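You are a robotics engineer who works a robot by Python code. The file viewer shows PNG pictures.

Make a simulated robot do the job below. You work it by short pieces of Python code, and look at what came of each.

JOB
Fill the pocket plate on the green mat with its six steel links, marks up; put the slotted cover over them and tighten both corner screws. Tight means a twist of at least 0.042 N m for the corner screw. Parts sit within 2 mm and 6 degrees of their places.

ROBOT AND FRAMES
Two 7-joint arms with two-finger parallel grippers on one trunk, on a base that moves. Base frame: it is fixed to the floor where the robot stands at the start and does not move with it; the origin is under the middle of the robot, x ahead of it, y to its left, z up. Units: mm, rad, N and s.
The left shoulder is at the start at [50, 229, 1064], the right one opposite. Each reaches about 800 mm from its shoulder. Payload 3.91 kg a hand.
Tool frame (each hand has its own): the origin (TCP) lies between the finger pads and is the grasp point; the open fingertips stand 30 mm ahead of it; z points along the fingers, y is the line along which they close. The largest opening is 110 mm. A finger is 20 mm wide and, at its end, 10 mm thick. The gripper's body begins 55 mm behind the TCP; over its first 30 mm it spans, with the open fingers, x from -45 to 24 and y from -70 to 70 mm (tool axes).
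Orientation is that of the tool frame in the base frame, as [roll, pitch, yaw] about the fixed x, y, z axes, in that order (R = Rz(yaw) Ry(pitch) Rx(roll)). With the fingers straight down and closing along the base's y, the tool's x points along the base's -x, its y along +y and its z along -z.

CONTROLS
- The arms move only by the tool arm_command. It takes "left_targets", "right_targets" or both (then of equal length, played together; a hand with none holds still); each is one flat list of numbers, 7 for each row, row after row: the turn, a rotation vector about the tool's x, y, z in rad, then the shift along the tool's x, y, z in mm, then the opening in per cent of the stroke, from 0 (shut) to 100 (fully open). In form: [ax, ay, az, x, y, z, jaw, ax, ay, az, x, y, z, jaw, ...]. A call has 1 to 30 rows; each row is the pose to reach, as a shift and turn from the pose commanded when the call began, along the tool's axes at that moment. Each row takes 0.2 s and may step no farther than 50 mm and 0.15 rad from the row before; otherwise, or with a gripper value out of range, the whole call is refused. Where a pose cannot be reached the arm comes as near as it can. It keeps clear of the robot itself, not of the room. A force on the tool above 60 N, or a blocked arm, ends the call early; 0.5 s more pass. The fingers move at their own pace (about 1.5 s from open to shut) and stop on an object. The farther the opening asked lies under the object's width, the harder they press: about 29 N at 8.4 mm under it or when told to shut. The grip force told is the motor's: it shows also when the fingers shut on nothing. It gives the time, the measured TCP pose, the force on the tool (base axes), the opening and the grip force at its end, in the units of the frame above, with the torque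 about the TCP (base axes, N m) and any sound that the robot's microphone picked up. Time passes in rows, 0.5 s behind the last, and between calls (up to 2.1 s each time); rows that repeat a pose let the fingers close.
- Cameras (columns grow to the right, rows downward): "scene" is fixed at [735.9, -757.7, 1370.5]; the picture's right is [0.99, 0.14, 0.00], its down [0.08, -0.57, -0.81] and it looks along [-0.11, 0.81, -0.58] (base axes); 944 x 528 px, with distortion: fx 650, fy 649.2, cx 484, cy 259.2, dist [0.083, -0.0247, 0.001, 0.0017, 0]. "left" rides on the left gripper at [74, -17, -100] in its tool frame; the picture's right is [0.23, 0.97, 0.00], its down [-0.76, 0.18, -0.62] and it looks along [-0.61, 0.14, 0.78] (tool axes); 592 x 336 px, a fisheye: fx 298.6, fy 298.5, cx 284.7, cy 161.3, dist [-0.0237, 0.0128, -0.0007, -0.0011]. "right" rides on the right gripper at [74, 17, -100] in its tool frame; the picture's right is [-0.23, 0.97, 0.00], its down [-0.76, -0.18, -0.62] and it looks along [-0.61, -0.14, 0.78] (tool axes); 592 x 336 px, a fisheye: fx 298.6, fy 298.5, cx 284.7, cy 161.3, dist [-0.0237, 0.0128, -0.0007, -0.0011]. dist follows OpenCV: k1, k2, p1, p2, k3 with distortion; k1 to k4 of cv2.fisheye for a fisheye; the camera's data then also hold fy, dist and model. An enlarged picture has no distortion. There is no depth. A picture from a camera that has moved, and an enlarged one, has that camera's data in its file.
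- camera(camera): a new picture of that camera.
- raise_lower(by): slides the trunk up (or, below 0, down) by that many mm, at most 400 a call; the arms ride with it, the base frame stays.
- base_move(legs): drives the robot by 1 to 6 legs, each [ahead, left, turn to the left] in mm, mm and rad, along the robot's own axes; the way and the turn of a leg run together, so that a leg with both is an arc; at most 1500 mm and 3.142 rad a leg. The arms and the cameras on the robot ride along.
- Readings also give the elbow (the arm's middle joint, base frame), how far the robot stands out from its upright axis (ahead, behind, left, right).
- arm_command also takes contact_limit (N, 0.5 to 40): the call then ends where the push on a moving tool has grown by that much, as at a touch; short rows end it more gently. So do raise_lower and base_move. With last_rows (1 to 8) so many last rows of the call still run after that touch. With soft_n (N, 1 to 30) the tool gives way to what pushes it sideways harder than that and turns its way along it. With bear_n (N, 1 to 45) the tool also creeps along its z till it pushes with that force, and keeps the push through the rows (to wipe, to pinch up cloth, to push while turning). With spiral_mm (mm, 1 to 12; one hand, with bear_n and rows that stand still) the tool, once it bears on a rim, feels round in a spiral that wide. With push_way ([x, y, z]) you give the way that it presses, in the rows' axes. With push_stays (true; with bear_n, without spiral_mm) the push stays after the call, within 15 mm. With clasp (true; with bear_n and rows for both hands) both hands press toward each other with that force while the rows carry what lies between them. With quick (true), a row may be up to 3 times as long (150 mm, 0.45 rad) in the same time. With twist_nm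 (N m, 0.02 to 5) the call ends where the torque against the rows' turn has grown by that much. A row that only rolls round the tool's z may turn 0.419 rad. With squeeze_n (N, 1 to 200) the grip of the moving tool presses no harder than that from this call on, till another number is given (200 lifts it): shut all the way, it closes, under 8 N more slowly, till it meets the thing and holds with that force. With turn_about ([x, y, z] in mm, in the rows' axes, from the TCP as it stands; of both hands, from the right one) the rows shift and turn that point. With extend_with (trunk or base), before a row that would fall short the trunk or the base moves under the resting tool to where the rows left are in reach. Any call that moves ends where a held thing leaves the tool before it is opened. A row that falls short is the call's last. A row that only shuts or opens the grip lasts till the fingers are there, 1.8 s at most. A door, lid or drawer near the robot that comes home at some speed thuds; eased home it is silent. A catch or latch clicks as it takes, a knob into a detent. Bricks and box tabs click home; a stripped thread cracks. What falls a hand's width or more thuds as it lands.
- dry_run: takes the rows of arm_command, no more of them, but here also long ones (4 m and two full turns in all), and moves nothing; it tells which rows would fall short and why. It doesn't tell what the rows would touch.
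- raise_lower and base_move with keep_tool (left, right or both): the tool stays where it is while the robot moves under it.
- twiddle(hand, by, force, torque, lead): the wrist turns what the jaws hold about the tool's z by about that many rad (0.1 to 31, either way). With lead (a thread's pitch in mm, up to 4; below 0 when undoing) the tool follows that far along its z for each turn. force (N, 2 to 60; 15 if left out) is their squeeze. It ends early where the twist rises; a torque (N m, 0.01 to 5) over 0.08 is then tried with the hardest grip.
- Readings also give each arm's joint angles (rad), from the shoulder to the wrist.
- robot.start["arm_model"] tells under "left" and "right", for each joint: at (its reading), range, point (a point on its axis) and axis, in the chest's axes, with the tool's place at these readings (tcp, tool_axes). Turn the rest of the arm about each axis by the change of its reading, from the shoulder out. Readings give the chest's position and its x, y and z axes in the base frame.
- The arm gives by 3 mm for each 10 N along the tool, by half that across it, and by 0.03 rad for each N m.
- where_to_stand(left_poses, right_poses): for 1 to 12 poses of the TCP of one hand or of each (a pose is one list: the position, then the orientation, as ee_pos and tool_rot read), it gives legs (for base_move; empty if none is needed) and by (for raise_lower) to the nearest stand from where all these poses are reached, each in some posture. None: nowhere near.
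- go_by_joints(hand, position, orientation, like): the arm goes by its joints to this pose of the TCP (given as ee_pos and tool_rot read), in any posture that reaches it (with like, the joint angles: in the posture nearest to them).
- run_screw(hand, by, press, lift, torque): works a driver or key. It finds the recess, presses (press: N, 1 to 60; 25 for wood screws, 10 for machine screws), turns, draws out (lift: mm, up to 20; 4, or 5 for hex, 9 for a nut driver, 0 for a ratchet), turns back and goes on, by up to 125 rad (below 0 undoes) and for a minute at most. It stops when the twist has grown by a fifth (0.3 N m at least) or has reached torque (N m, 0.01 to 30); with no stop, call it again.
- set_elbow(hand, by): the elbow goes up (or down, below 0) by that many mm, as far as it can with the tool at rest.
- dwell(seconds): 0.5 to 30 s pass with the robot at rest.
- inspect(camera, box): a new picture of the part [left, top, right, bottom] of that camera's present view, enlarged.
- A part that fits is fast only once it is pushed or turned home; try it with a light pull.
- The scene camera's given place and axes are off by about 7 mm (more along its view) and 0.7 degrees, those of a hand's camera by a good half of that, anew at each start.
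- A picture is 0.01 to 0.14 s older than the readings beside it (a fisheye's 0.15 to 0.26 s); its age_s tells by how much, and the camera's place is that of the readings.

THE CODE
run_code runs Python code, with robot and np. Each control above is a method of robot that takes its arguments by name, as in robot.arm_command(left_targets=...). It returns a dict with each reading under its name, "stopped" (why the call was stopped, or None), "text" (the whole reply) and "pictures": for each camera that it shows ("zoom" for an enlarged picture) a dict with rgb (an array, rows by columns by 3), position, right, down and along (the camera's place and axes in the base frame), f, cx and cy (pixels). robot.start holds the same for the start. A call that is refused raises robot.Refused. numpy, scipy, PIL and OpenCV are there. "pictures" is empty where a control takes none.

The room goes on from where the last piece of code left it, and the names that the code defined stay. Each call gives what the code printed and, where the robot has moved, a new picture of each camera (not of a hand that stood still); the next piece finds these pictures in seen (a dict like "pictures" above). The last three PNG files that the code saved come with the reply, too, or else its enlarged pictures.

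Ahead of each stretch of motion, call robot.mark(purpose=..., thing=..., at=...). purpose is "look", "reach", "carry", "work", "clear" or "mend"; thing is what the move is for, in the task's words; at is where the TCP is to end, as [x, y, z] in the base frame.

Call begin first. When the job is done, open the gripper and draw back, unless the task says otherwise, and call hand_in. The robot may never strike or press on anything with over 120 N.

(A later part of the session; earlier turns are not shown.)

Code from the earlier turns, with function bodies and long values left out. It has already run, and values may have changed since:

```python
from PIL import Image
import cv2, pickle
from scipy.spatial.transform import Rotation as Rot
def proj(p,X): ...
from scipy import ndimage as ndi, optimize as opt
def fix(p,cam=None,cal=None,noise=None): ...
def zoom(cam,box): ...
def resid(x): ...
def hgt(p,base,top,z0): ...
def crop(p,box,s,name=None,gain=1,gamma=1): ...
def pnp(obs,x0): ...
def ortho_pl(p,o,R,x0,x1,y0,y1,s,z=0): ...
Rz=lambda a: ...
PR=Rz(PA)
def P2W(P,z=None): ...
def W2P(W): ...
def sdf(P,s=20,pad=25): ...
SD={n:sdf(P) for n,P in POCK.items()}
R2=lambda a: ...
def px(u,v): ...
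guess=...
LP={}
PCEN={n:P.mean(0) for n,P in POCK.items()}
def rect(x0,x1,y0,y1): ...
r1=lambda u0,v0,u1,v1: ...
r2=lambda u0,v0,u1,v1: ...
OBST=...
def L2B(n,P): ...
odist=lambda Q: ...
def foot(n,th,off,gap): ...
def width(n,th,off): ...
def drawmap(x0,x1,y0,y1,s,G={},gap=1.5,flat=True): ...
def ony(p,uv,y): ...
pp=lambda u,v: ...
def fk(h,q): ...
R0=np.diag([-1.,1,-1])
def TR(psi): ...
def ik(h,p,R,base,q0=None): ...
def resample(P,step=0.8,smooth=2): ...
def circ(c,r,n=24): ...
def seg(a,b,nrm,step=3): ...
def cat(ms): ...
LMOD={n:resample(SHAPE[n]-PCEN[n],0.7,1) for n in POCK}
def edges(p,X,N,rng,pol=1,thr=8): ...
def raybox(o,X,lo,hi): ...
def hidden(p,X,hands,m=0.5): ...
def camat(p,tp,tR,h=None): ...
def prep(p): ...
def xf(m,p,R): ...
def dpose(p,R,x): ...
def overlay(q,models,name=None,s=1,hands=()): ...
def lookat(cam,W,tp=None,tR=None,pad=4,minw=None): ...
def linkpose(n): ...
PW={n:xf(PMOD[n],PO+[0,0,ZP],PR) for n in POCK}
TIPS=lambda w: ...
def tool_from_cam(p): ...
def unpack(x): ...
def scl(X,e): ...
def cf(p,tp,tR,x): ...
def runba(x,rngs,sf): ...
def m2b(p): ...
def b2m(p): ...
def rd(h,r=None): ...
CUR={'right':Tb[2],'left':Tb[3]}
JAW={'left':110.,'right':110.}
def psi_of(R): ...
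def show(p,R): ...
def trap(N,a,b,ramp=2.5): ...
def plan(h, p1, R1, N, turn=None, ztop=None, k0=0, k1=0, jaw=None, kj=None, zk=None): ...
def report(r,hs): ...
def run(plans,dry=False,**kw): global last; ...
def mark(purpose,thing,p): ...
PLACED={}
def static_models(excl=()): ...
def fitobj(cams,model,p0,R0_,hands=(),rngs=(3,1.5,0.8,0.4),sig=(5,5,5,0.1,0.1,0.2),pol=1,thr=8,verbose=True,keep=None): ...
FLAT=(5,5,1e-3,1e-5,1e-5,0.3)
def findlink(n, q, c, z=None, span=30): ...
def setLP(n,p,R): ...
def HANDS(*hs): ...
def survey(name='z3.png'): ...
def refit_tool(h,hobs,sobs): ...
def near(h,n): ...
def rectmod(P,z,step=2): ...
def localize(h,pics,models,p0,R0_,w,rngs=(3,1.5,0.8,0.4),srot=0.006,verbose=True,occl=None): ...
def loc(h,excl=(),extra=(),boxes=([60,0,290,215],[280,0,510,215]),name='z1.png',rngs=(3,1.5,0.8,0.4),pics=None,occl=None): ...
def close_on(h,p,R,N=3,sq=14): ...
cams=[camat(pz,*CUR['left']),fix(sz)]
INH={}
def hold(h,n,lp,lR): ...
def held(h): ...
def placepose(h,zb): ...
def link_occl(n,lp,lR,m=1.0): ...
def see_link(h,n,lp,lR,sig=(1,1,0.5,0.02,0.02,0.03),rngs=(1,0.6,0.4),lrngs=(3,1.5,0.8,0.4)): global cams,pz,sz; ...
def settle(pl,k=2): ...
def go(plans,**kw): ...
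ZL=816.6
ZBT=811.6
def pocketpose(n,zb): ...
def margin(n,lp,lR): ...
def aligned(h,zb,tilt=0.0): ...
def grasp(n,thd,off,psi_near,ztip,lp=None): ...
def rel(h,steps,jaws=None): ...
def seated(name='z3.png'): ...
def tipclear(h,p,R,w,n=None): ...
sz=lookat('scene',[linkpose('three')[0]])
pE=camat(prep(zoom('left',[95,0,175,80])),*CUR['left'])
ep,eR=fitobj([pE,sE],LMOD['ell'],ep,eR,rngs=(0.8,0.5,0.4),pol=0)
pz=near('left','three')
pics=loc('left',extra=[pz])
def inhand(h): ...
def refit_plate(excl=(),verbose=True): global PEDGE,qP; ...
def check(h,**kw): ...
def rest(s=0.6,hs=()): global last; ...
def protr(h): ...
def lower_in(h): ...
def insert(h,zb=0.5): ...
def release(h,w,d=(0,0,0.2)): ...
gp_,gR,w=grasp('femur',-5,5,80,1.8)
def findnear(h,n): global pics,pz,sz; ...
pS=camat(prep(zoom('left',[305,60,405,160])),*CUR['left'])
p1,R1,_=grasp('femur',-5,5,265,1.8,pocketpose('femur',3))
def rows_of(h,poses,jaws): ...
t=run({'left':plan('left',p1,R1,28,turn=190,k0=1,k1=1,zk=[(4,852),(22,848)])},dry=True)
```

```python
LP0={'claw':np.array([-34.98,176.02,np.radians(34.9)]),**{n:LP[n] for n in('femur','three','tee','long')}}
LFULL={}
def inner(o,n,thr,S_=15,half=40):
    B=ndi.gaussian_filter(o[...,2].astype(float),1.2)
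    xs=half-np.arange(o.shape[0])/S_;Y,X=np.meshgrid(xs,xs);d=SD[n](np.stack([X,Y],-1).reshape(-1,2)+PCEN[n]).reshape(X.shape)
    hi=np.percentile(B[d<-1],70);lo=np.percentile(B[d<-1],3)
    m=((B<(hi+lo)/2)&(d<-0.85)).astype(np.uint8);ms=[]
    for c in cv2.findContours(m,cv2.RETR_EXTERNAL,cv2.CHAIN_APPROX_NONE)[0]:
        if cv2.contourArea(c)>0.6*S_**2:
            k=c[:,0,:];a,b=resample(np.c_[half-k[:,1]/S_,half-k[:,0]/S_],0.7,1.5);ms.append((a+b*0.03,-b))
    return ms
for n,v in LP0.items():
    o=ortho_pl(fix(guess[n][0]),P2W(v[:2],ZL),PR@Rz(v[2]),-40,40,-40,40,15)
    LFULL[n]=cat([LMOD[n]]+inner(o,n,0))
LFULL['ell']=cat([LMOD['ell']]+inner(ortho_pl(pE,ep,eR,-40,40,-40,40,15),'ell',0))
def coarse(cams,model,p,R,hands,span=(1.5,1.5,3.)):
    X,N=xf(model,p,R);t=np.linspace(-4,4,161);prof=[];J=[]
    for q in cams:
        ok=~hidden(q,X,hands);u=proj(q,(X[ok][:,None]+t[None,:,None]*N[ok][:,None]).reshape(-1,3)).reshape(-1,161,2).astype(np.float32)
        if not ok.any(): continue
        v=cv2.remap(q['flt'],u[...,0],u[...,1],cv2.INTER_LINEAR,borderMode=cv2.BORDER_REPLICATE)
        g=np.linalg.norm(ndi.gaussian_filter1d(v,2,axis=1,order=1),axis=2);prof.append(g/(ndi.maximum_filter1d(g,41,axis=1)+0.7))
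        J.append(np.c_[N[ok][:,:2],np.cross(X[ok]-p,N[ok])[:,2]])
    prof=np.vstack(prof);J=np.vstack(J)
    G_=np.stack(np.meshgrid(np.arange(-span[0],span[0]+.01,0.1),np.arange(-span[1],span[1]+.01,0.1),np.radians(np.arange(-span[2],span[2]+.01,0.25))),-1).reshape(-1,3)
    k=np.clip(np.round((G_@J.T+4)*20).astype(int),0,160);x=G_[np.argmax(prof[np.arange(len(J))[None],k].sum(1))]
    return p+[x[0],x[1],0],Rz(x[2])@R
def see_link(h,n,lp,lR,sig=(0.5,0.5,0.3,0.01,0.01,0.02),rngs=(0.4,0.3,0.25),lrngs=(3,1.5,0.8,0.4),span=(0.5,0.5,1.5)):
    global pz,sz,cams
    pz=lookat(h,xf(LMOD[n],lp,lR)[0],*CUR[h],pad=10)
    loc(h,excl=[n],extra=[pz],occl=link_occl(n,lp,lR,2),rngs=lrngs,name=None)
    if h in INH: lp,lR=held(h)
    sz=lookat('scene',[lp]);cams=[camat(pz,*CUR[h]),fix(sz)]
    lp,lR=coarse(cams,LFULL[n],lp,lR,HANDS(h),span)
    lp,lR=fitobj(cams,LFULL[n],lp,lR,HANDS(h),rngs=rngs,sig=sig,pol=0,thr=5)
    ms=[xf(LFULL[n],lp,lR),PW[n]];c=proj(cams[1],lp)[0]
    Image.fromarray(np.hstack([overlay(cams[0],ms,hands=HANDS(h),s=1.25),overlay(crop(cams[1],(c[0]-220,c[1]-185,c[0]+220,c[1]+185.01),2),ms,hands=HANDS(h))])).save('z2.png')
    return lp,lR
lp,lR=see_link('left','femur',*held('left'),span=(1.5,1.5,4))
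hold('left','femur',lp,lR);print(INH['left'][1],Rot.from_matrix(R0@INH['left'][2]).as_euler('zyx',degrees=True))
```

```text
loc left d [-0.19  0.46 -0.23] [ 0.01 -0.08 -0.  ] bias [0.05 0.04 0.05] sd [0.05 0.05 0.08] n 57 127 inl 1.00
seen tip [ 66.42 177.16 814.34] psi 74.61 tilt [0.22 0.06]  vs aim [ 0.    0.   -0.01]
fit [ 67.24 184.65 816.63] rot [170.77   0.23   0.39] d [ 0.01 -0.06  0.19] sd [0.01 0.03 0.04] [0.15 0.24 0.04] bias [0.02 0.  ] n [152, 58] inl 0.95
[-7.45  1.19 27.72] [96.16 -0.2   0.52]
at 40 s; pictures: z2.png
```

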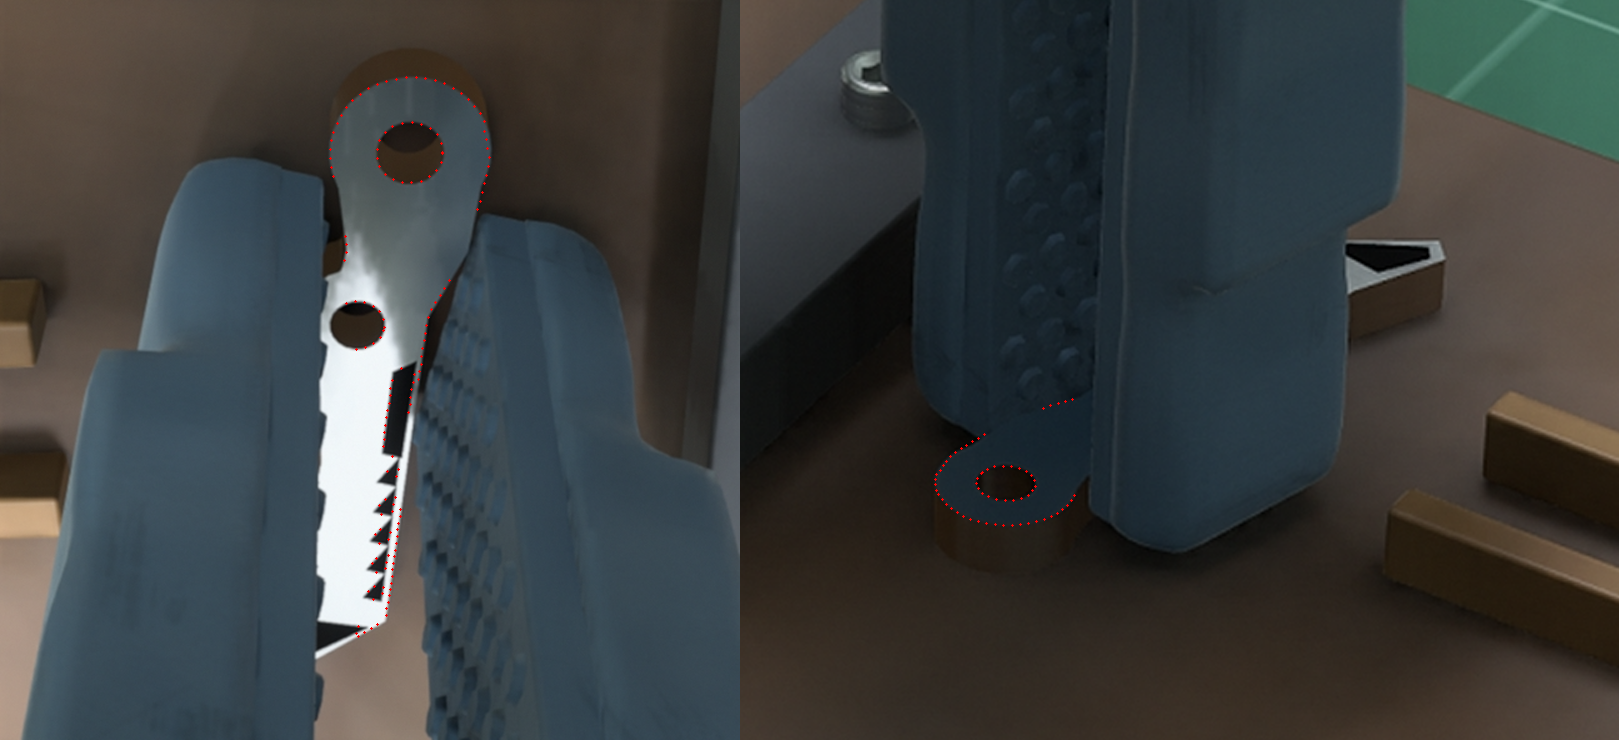

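```python
def levelish(h,k=0.4):
    n_,a_,B_=INH[h];v=Rot.from_matrix(R0@B_).as_euler('zyx');INH[h]=(n_,a_,R0@Rot.from_euler('zyx',v*[1,k,k]).as_matrix())
levelish('left')
p1,R1=placepose('left',3.5);print(show(p1,R1))
mark('carry','steel link (short toothed)',placepose('left',-2.4)[0])
go({'left':plan('left',p1,R1,28,turn=190,k0=2,k1=1,zk=[(3,845),(22,845)])});rest(0.9)
check('left')
```

```text
tip [ 34.24  43.98 823.83] psi -96.12 tilt [-0.2  0.1]
aim  tip [ 34.24  43.98 823.83] psi -96.12 tilt [-0.2  0.1]
stopped: None t 45.8 ["left joints allow a turn about the tool's z of: [5.76, -0.175]"]
left read tip [ 34.7   40.17 822.8 ] psi -95.96 tilt [-0.6   0.12] F [1.0, -0.1, 0.4] T [-0.01, 0.01, -0.02] w 10.5 14.0 
   q [1.717, 0.108, -1.801, 1.567, -1.412, 1.363, 2.751] elbow [ -63.4   319.88 1104.  ] chest z 1062.9
plate [-0.53  0.06] yaw 0.04
loc left d [ 0.89 -0.58 -0.79] [0.01 0.2  0.07] bias [0.07 0.13 0.05] sd [0.02 0.01 0.01] n 528 41 inl 0.88
seen tip [ 35.53  41.94 822.53] psi -96.00 tilt [-0.55  0.03]  vs aim [ 1.3  -2.04 -1.3 ]
fit [ 35.93  34.48 824.88] rot [0.16 0.36 0.03] d [ 0.01 -0.02  0.08] sd [0.01 0.02 0.02] [0.13 0.19 0.04] bias [0.01 0.01] n [151, 141] inl 0.93
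femur offset [ 1.27 -1.96] yaw 0.11 min gap -1.77 bottom over plate 2.24..2.33
at 47 s; pictures: scene, left, z2.png
```

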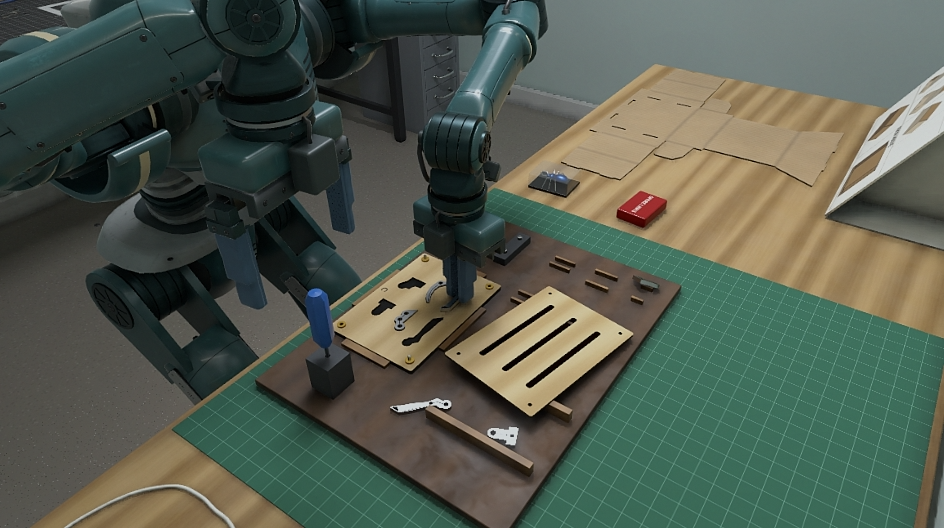

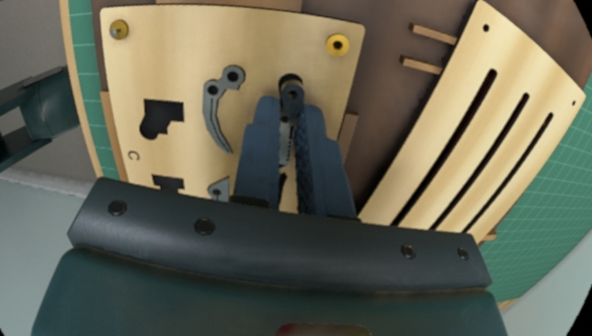

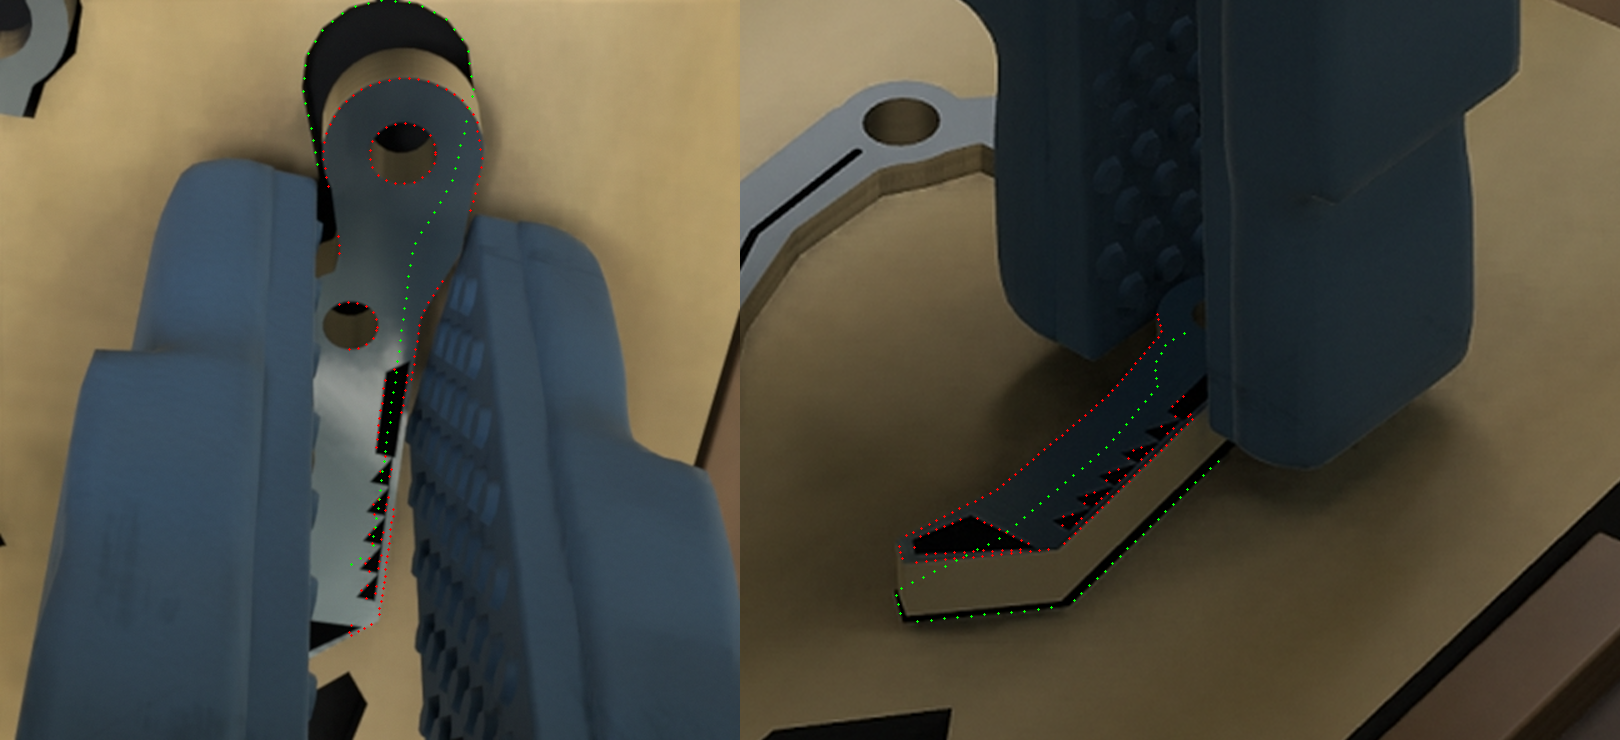

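```python
insert('left',0.7)
```

```text
aim  tip [ 34.28  43.9  820.95] psi -96.11 tilt [-0.55  0.03]
stopped: None t 47.4 ["left joints allow a turn about the tool's z of: [5.76, -0.175]"]
left read tip [ 33.76  44.42 820.5 ] psi -96.02 tilt [-0.55  0.  ] F [0.4, 0.6, 0.2] T [0.0, 0.02, 0.01] w 10.5 14.2 
   q [1.716, 0.119, -1.805, 1.58, -1.417, 1.358, 2.751] elbow [ -61.41  321.07 1103.2 ] chest z 1062.9
left F [0.8, -0.3, -0.2] T [0.03, 0.0, -0.02] w 10.5 t 48.2
plate [-0.53  0.07] yaw 0.04
loc left d [0.69 0.48 0.24] [-0.03  0.02  0.08] bias [0.07 0.13 0.05] sd [0.02 0.01 0.01] n 511 35 inl 0.88
seen tip [ 34.41  44.84 821.01] psi -95.98 tilt [-0.55  0.04]  vs aim [0.14 0.94 0.07]
fit [ 34.8   37.35 823.36] rot [0.18 0.31 0.02] d [-0.01 -0.02 -0.  ] sd [0.01 0.02 0.02] [0.13 0.19 0.04] bias [0.01 0.02] n [151, 142] inl 0.94
femur offset [0.15 0.91] yaw 0.14 min gap -0.37 bottom over plate 0.73..0.80
NOT lowered
at 48 s; pictures: scene, left, z2.png
```

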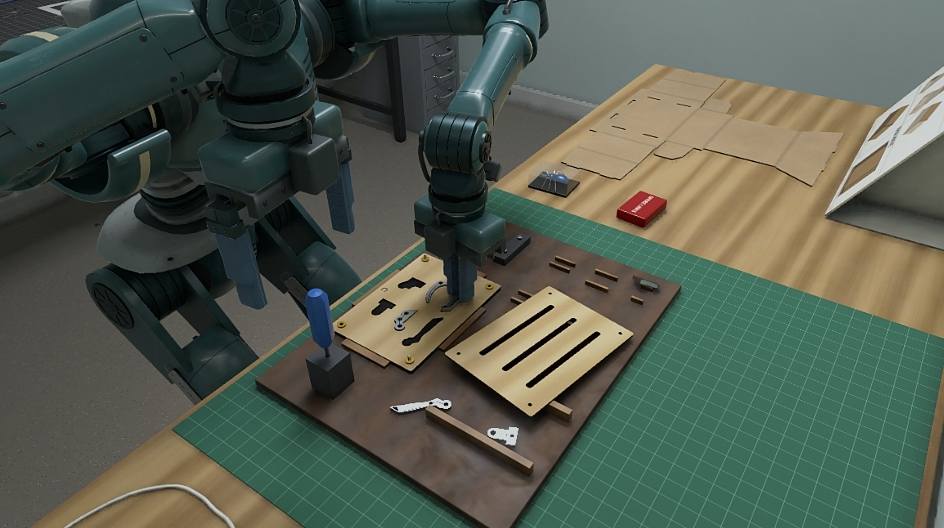

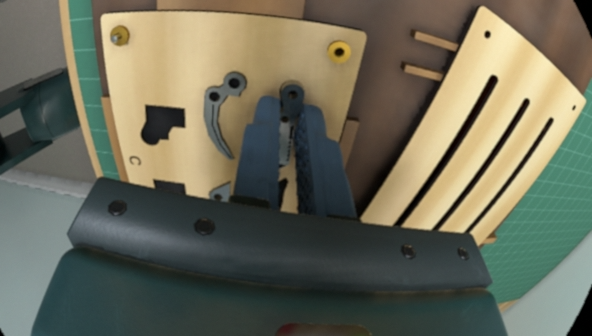

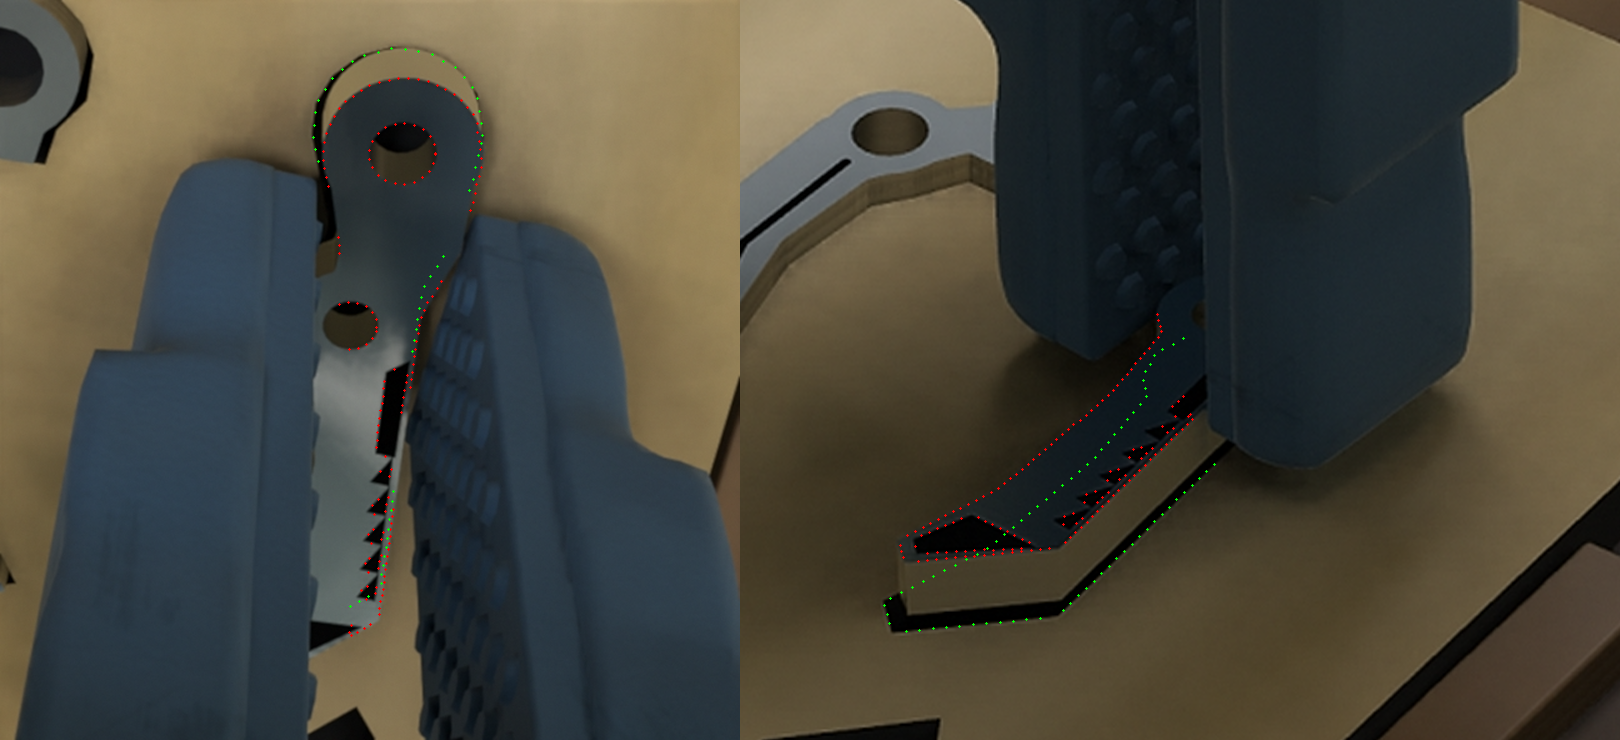

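```python
def tweak(h,d,dpsi=0):
    p,R=CUR[h];run({h:([(p+PR@np.array(d,float),Rz(np.radians(dpsi))@R)],[JAW[h]])});rest(0.8,[h]);return check(h)
def straight_in(h):
    z=aligned(h,-(min(protr(h),3.0)-0.25))[0][2];p,R=CUR[h]
    run({h:plan(h,np.r_[p[:2],z],R,3)},contact_limit=5);rest(0.7,[h]);return check(h)
g=tweak('left',[-0.05,-0.38,-0.3],-0.05)
if g>0.15: straight_in('left')
```

```text
aim  tip [ 34.36  44.46 820.71] psi -96.03 tilt [-0.55  0.04]
stopped: None t 48.7 ["left joints allow a turn about the tool's z of: [5.76, -0.175]"]
left read tip [ 31.86  42.45 820.1 ] psi -96.02 tilt [-0.54  0.11] F [0.1, 0.0, 0.2] T [-0.02, 0.0, 0.0] w 10.5 14.5 
   q [1.716, 0.117, -1.803, 1.581, -1.417, 1.358, 2.754] elbow [ -62.15  323.04 1104.2 ] chest z 1062.9
left F [-0.5, -0.4, -0.4] T [-0.01, 0.01, -0.02] w 10.5 t 49.5
plate [-0.53  0.07] yaw 0.04
loc left d [0.64 0.48 0.53] [-0.04  0.02  0.02] bias [0.08 0.13 0.05] sd [0.02 0.01 0.01] n 511 37 inl 0.87
seen tip [ 33.52  44.16 820.99] psi -96.00 tilt [-0.55  0.03]  vs aim [-0.84 -0.29  0.28]
fit [ 33.93  36.69 823.33] rot [0.2  0.3  0.02] d [ 0.02  0.01 -0.01] sd [0.01 0.02 0.02] [0.12 0.18 0.04] bias [0.01 0.01] n [148, 142] inl 0.96
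femur offset [-0.72  0.25] yaw 0.15 min gap -0.23 bottom over plate 0.70..0.76
at 50 s; pictures: scene, z2.png
```

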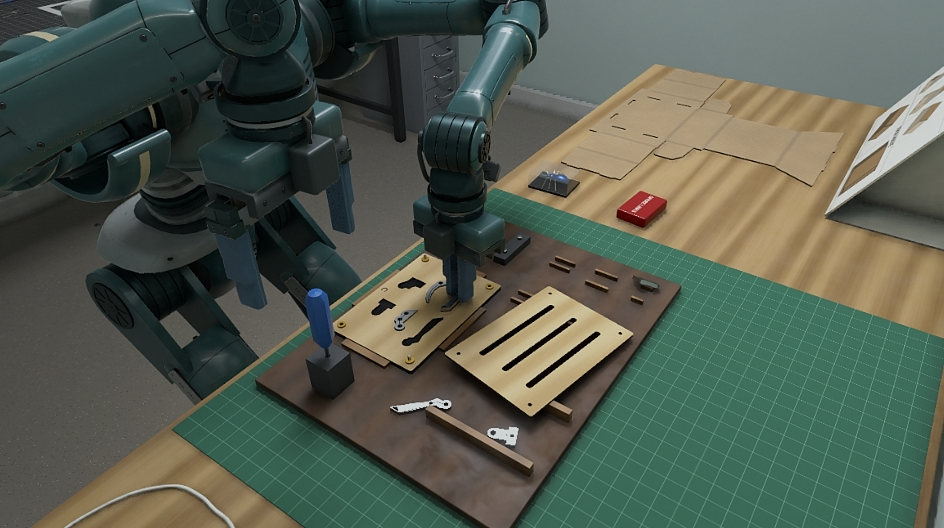

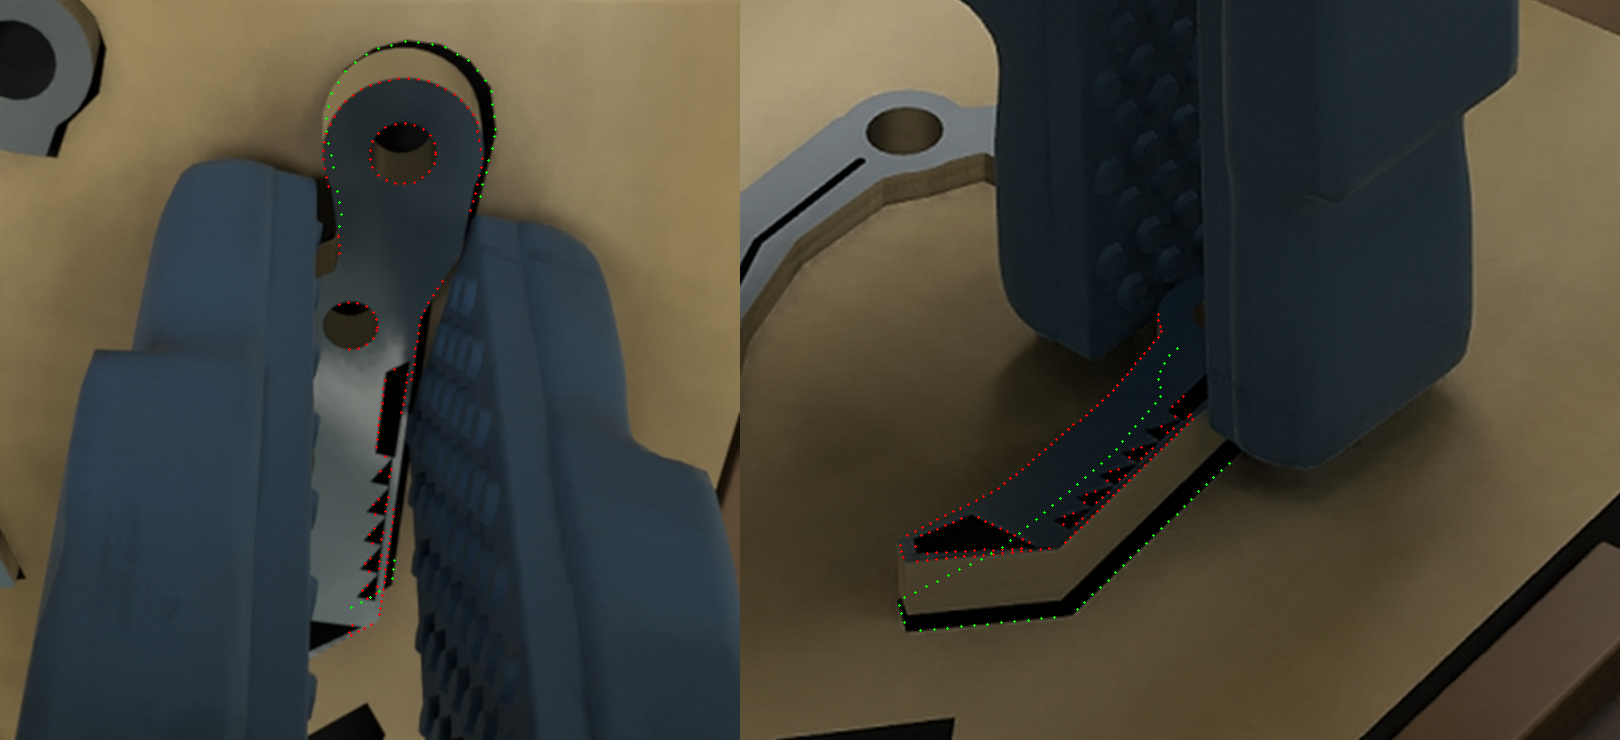

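```python
run({'left':rel('left',[[0.3,-0.13,-0.3],[0.3,-0.13,-0.7],[0.3,-0.13,-1.2],[0.3,-0.13,-1.9],[0.3,-0.13,-2.6]])},contact_limit=4);rest(0.7,['left']);check('left')
```

```text
aim  tip [ 33.82  44.03 818.39] psi -96.00 tilt [-0.55  0.03]
stopped: None t 50.8 ["left joints allow a turn about the tool's z of: [5.76, -0.175]"]
left read tip [ 33.64  42.14 819.8 ] psi -96.02 tilt [-0.55  0.  ] F [-0.2, 0.1, -0.2] T [-0.03, 0.02, -0.02] w 10.5 14.8 
   q [1.712, 0.117, -1.806, 1.578, -1.421, 1.354, 2.752] elbow [ -60.54  319.04 1099.2 ] chest z 1062.9
left F [-0.8, 0.0, 0.4] T [0.0, 0.0, 0.0] w 10.5 t 51.5
plate [-0.54  0.08] yaw 0.05
loc left d [ 1.31  1.15 -0.31] [ 0.01 -0.    0.02] bias [0.08 0.14 0.05] sd [0.02 0.01 0.01] n 491 30 inl 0.88
seen tip [ 34.36  44.68 818.78] psi -95.98 tilt [-0.55  0.03]  vs aim [0.54 0.65 0.39]
fit [ 34.76  37.2  821.1 ] rot [0.15 0.23 0.02] d [-0.01 -0.01 -0.02] sd [0.01 0.02 0.02] [0.13 0.18 0.04] bias [0.01 0.01] n [151, 142] inl 0.95
femur offset [0.12 0.75] yaw 0.11 min gap -0.20 bottom over plate -1.52..-1.47
at 52 s; pictures: scene, z2.png
```

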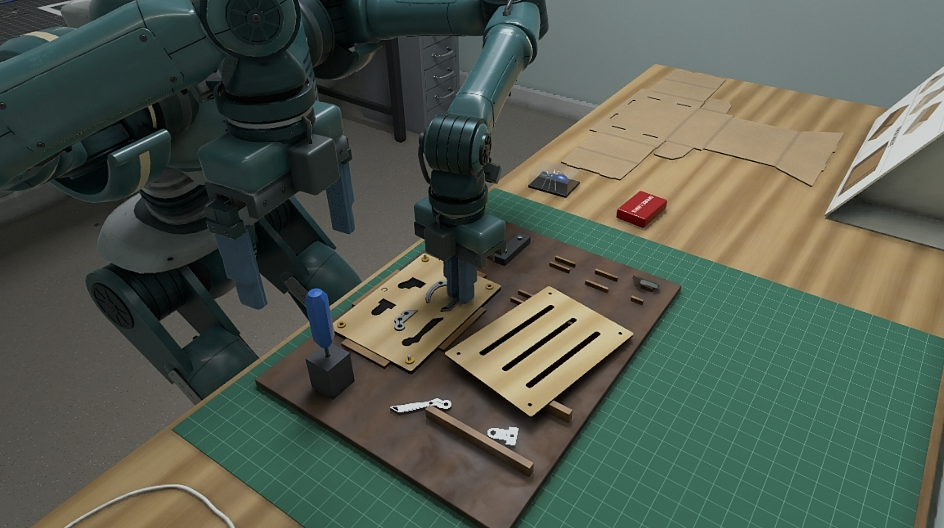

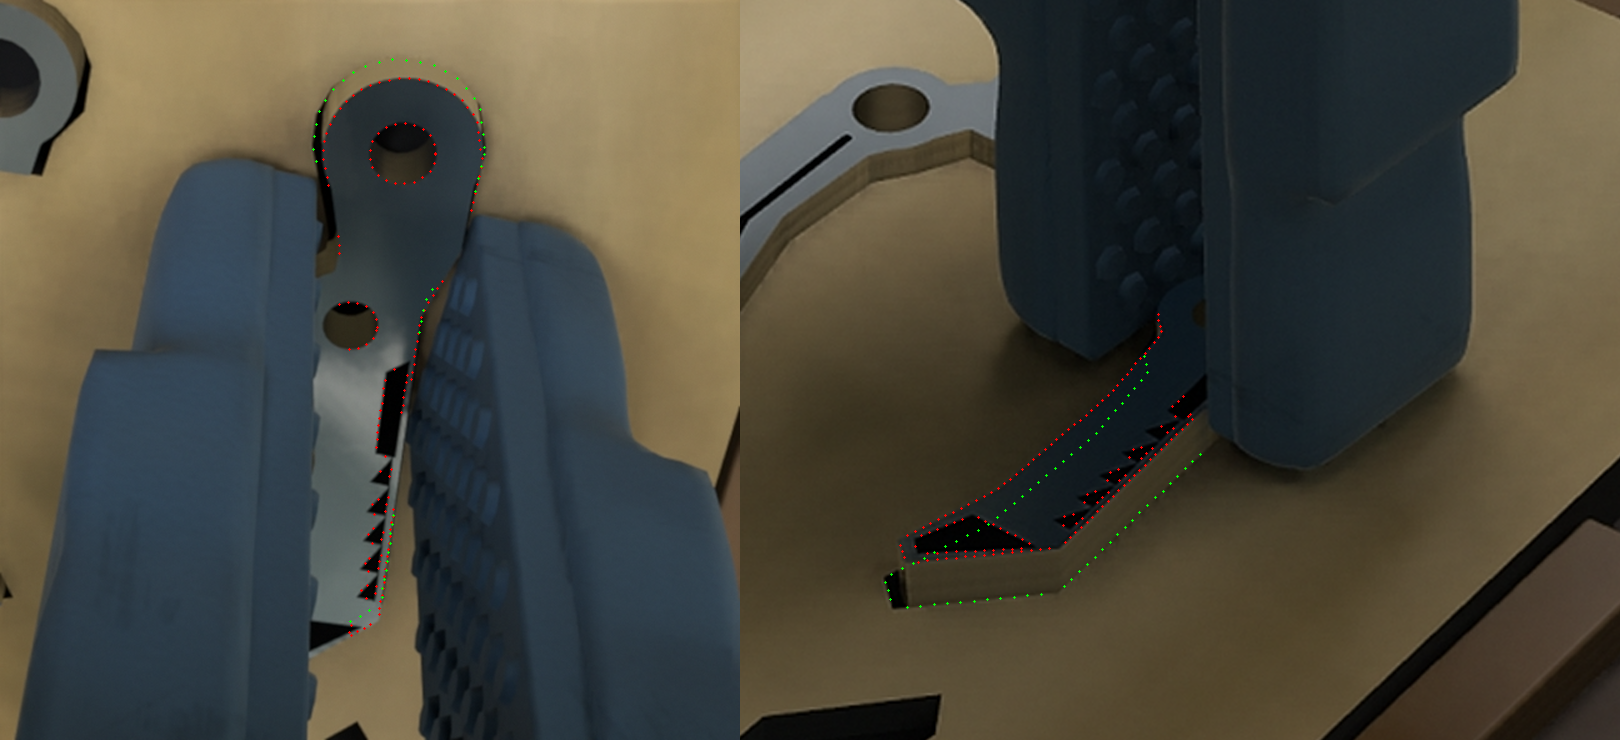

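```python
n=INH['left'][0];mark('clear','steel link',CUR['left'][0])
run({'left':rel('left',[[0,-0.3,-0.5]]*2,[0,18])});del INH['left'];PLACED[n]=1
def boxdist(X,lo,hi): return np.linalg.norm(np.maximum(0,np.maximum(np.array(lo)-X,X-np.array(hi))),axis=1)
def clear3(p,R,w):
    g=np.array([[a,s*(w/2+b),z] for s in(1,-1) for a in np.linspace(-10,10,11) for b in np.linspace(0,10,6) for z in(30,26,20)]);X=W2P(p+g@R.T)
    return (X[:,2].min()-ZBT).round(1),min(boxdist(X,[*P.min(0),800],[*P.max(0),818.6]).min() for P,_ in OBST[:6]).round(1)
for thd in range(0,180,6):
    best=None
    for off in np.arange(-14,14.1,1):
        lo,hi,a_,b_,e,t=width('ell',np.radians(thd),off)
        d=max(0,a_.min()-b_.max(),b_.min()-a_.max());ang=np.degrees(np.arctan2(d,hi-lo))
        inside=10-max(abs(a_-off).min(),abs(b_-off).min())
        p,R,w=grasp('ell',thd,off,110,1.6,(ep,eR));c=np.minimum(clear3(p,R,w+4),clear3(p,R,w))
        sc_=min(c.min(),inside,3)-ang*0.1
        if best is None or sc_>best[0]: best=(sc_,off,c,round(ang),round(inside,1),round(w,1),a_[[0,-1]],b_[[0,-1]])
    print(thd,*best[1:])
```

```text
aim  tip [ 34.36  44.38 818.28] psi -95.98 tilt [-0.55  0.03]
stopped: None t 52.2 ["left joints allow a turn about the tool's z of: [5.76, -0.175]"]
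left read tip [ 34.67  42.3  817.5 ] psi -96.02 tilt [-0.55  0.  ] F [-0.5, -0.9, 0.4] T [0.0, 0.02, -0.01] w 17.7 0.1 
   q [1.712, 0.115, -1.806, 1.578, -1.421, 1.356, 2.752] elbow [ -63.94  319.17 1101.3 ] chest z 1062.9
0 14.0 [-2.   4.6] 0 2.2 23.6 [6.16 4.06] [ 4.06 11.21]
6 14.0 [-1.   4.3] 8 0.6 24.4 [4.62 4.03] [7.96 9.56]
12 14.0 [0.1 4. ] 5 0.6 25.0 [4.56 4.12] [6.95 7.8 ]
18 14.0 [1.5 3.7] 2 0.4 25.6 [4.37 4.09] [5.4  5.96]
24 14.0 [3.  3.5] 0 0.0 26.8 [4.03 4.03] [4.05 4.05]
30 12.0 [3.6 2.7] 0 0.1 31.4 [2.07 2.07] [2.09 2.09]
36 6.0 [2.2 4.7] 3 2.0 36.9 [-1.99 -3.97] [-0.12  0.12]
42 5.0 [3.3 5.2] 0 3.2 37.1 [-1.36 -2.85] [-1.97 -1.76]
48 3.0 [2.3 5.7] 4 3.3 37.0 [ 0.2  -1.29] [-3.92 -3.71]
54 11.0 [4.9 6. ] 0 0.2 31.7 [1.78 1.18] [1.06 1.21]
60 11.0 [3.3 6.5] 0 0.2 30.9 [3.09 1.14] [1.11 1.24]
66 12.0 [2.2 7. ] 0 0.4 29.7 [3.73 2.57] [2.14 2.43]
72 14.0 [1.6 6.7] 0 0.5 28.5 [5.41 4.13] [4.06 4.5 ]
78 14.0 [0.2 6.5] 0 0.5 28.1 [6.88 4.28] [4.1  4.54]
84 14.0 [-1.   6.5] 1 1.2 27.7 [7.39 5.73] [4.11 5.16]
90 14.0 [-2.1  6.7] 0 3.7 27.4 [8.46 6.81] [4.11 7.71]
96 14.0 [-2.9  7.2] 3 2.4 27.3 [9.76 7.95] [4.95 6.44]
102 14.0 [-3.5  7.7] 7 1.1 26.9 [10.8   8.35] [4.36 5.11]
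108 14.0 [-4.   7.8] 12 0.0 25.7 [10.84  9.57] [4.04 4.04]
114 14.0 [-4.2  6.3] 17 0.0 22.4 [11.5  10.67] [4.02 4.02]
120 12.0 [-4.6  7.1] 0 0.0 23.0 [2.32 2.03] [2.04 2.04]
126 14.0 [-4.3  4.8] 0 0.1 18.4 [4.14 4.02] [4.03 4.16]
132 14.0 [-4.8  4.4] 0 0.1 18.2 [4.22 4.1 ] [4.03 4.13]
138 2.0 [-5.1  7.5] 0 4.6 23.5 [ 5.04 -7.91] [-3.65 -3.43]
144 4.0 [-5.6  6.1] 3 0.0 22.6 [-5.95 -5.95] [-4.94 -4.82]
150 -14.0 [-5.7  7.7] 1 2.3 25.9 [-6.93 -7.17] [-6.29 -6.  ]
156 -14.0 [-5.4  7.1] 3 1.7 25.8 [-5.49 -5.74] [-7.57 -7.27]
162 -14.0 [-4.8  6.4] 8 0.5 25.5 [-4.11 -4.55] [-8.76 -8.32]
168 -14.0 [-3.9  5.7] 10 0.5 24.6 [-4.04 -4.48] [-9.86 -8.65]
174 -14.0 [-2.9  5. ] 0 2.1 23.7 [-4.13 -6.08] [-10.84  -4.67]
at 52 s; pictures: scene, left
```

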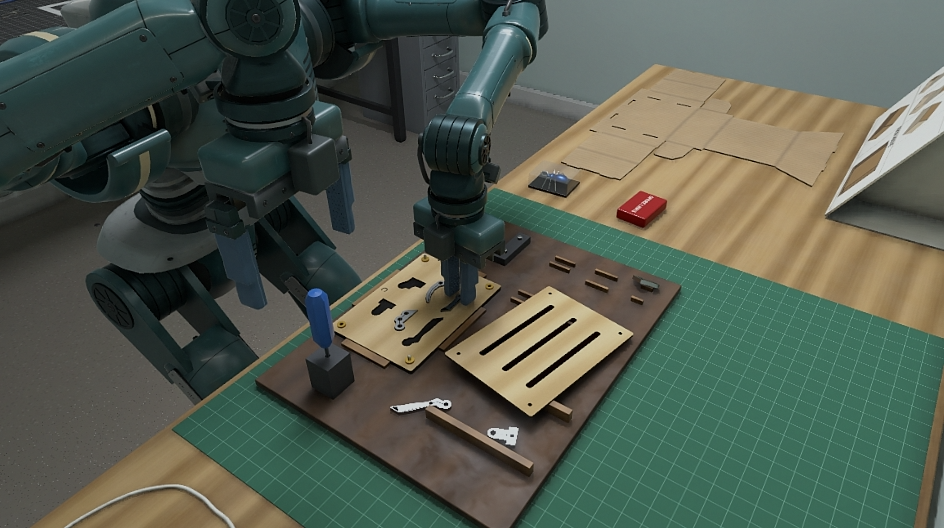

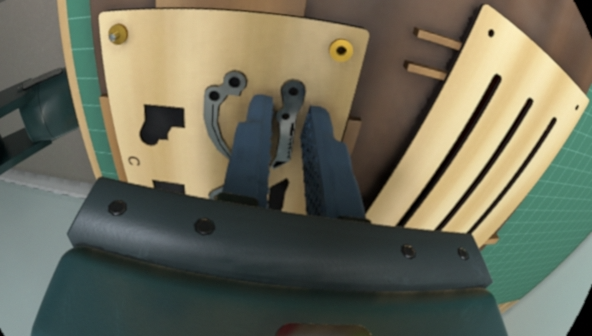

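```python
gp_,gR,w=grasp('ell',42,4.5,267,1.5,(ep,eR));print(show(gp_,gR),w,clear3(gp_,gR,45))
mark('reach','steel link (leaning)',gp_)
go({'left':plan('left',gp_-gR[:,2]*12,gR,14,k0=1,k1=2,zk=[(4,858),(9,858)],jaw=45,kj=(3,9))});rest(0.9)
pz=lookat('left',xf(LMOD['ell'],ep,eR)[0],*CUR['left'],pad=15);pics=loc('left',extra=[pz])
sz=lookat('scene',[ep]);cams=[camat(pz,*CUR['left']),fix(sz)]
e2=fitobj(cams+[pE],LFULL['ell'],*coarse(cams[:1],LFULL['ell'],ep,eR,HANDS('left')),HANDS('left'),rngs=(0.6,0.4),pol=0)
Image.fromarray(np.hstack([overlay(cams[0],[xf(LFULL['ell'],*e2)])[:523],overlay(cams[1],[xf(LMOD['ell'],*e2),xf(TIPS(46),*CUR['left'])])])).save('z2.png')
refit_plate();seated()
```

```text
tip [219.88 204.38 820.83] psi -92.79 tilt [  0.19 -30.76] 37.127590618325925 (np.float64(2.9), np.float64(4.8))
aim  tip [219.85 210.82 830.95] psi -92.79 tilt [  0.19 -30.76]
stopped: None t 55.4 ["left joints allow a turn about the tool's z of: [4.712, -1.396]"]
left read tip [219.33 208.92 831.84] psi -93.18 tilt [  0.08 -30.58] F [0.9, 0.4, 0.0] T [-0.01, -0.01, 0.03] w 44.6 0.0 
   q [1.478, 0.283, -1.504, 0.635, -1.101, 1.414, 1.669] elbow [ -76.    369.68 1035.6 ] chest z 1062.9
loc left d [-0.45 -0.41  1.62] [ 0.01 -0.29 -0.04] bias [0.2  0.15 0.05] sd [0.02 0.02 0.01] n 769 965 inl 0.65
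seen tip [219.48 209.34 832.96] psi -93.10 tilt [  0.33 -30.51]  vs aim [-0.36 -1.48  2.01]
fit [219.73 209.82 821.26] rot [135.95  -0.79 -33.37] d [ 0.02 -0.02  0.13] sd [0.01 0.01 0.01] [0.03 0.04 0.05] bias [ 0.02  0.02 -0.06] n [240, 132, 74] inl 0.56
plate [-0.53  0.07] yaw 0.05
claw claw offset [-0.   0.1] yaw 0.36 min gap 0.37 bottom over plate -2.94..-2.72
three three offset [0.27 0.34] yaw -0.65 min gap 0.07 bottom over plate -2.67..-2.60
femur femur offset [0.1  0.13] yaw 0.09 min gap 0.45 bottom over plate -2.79..-2.72
at 56 s; pictures: scene, left, z1.png, z2.png, z3.png
```

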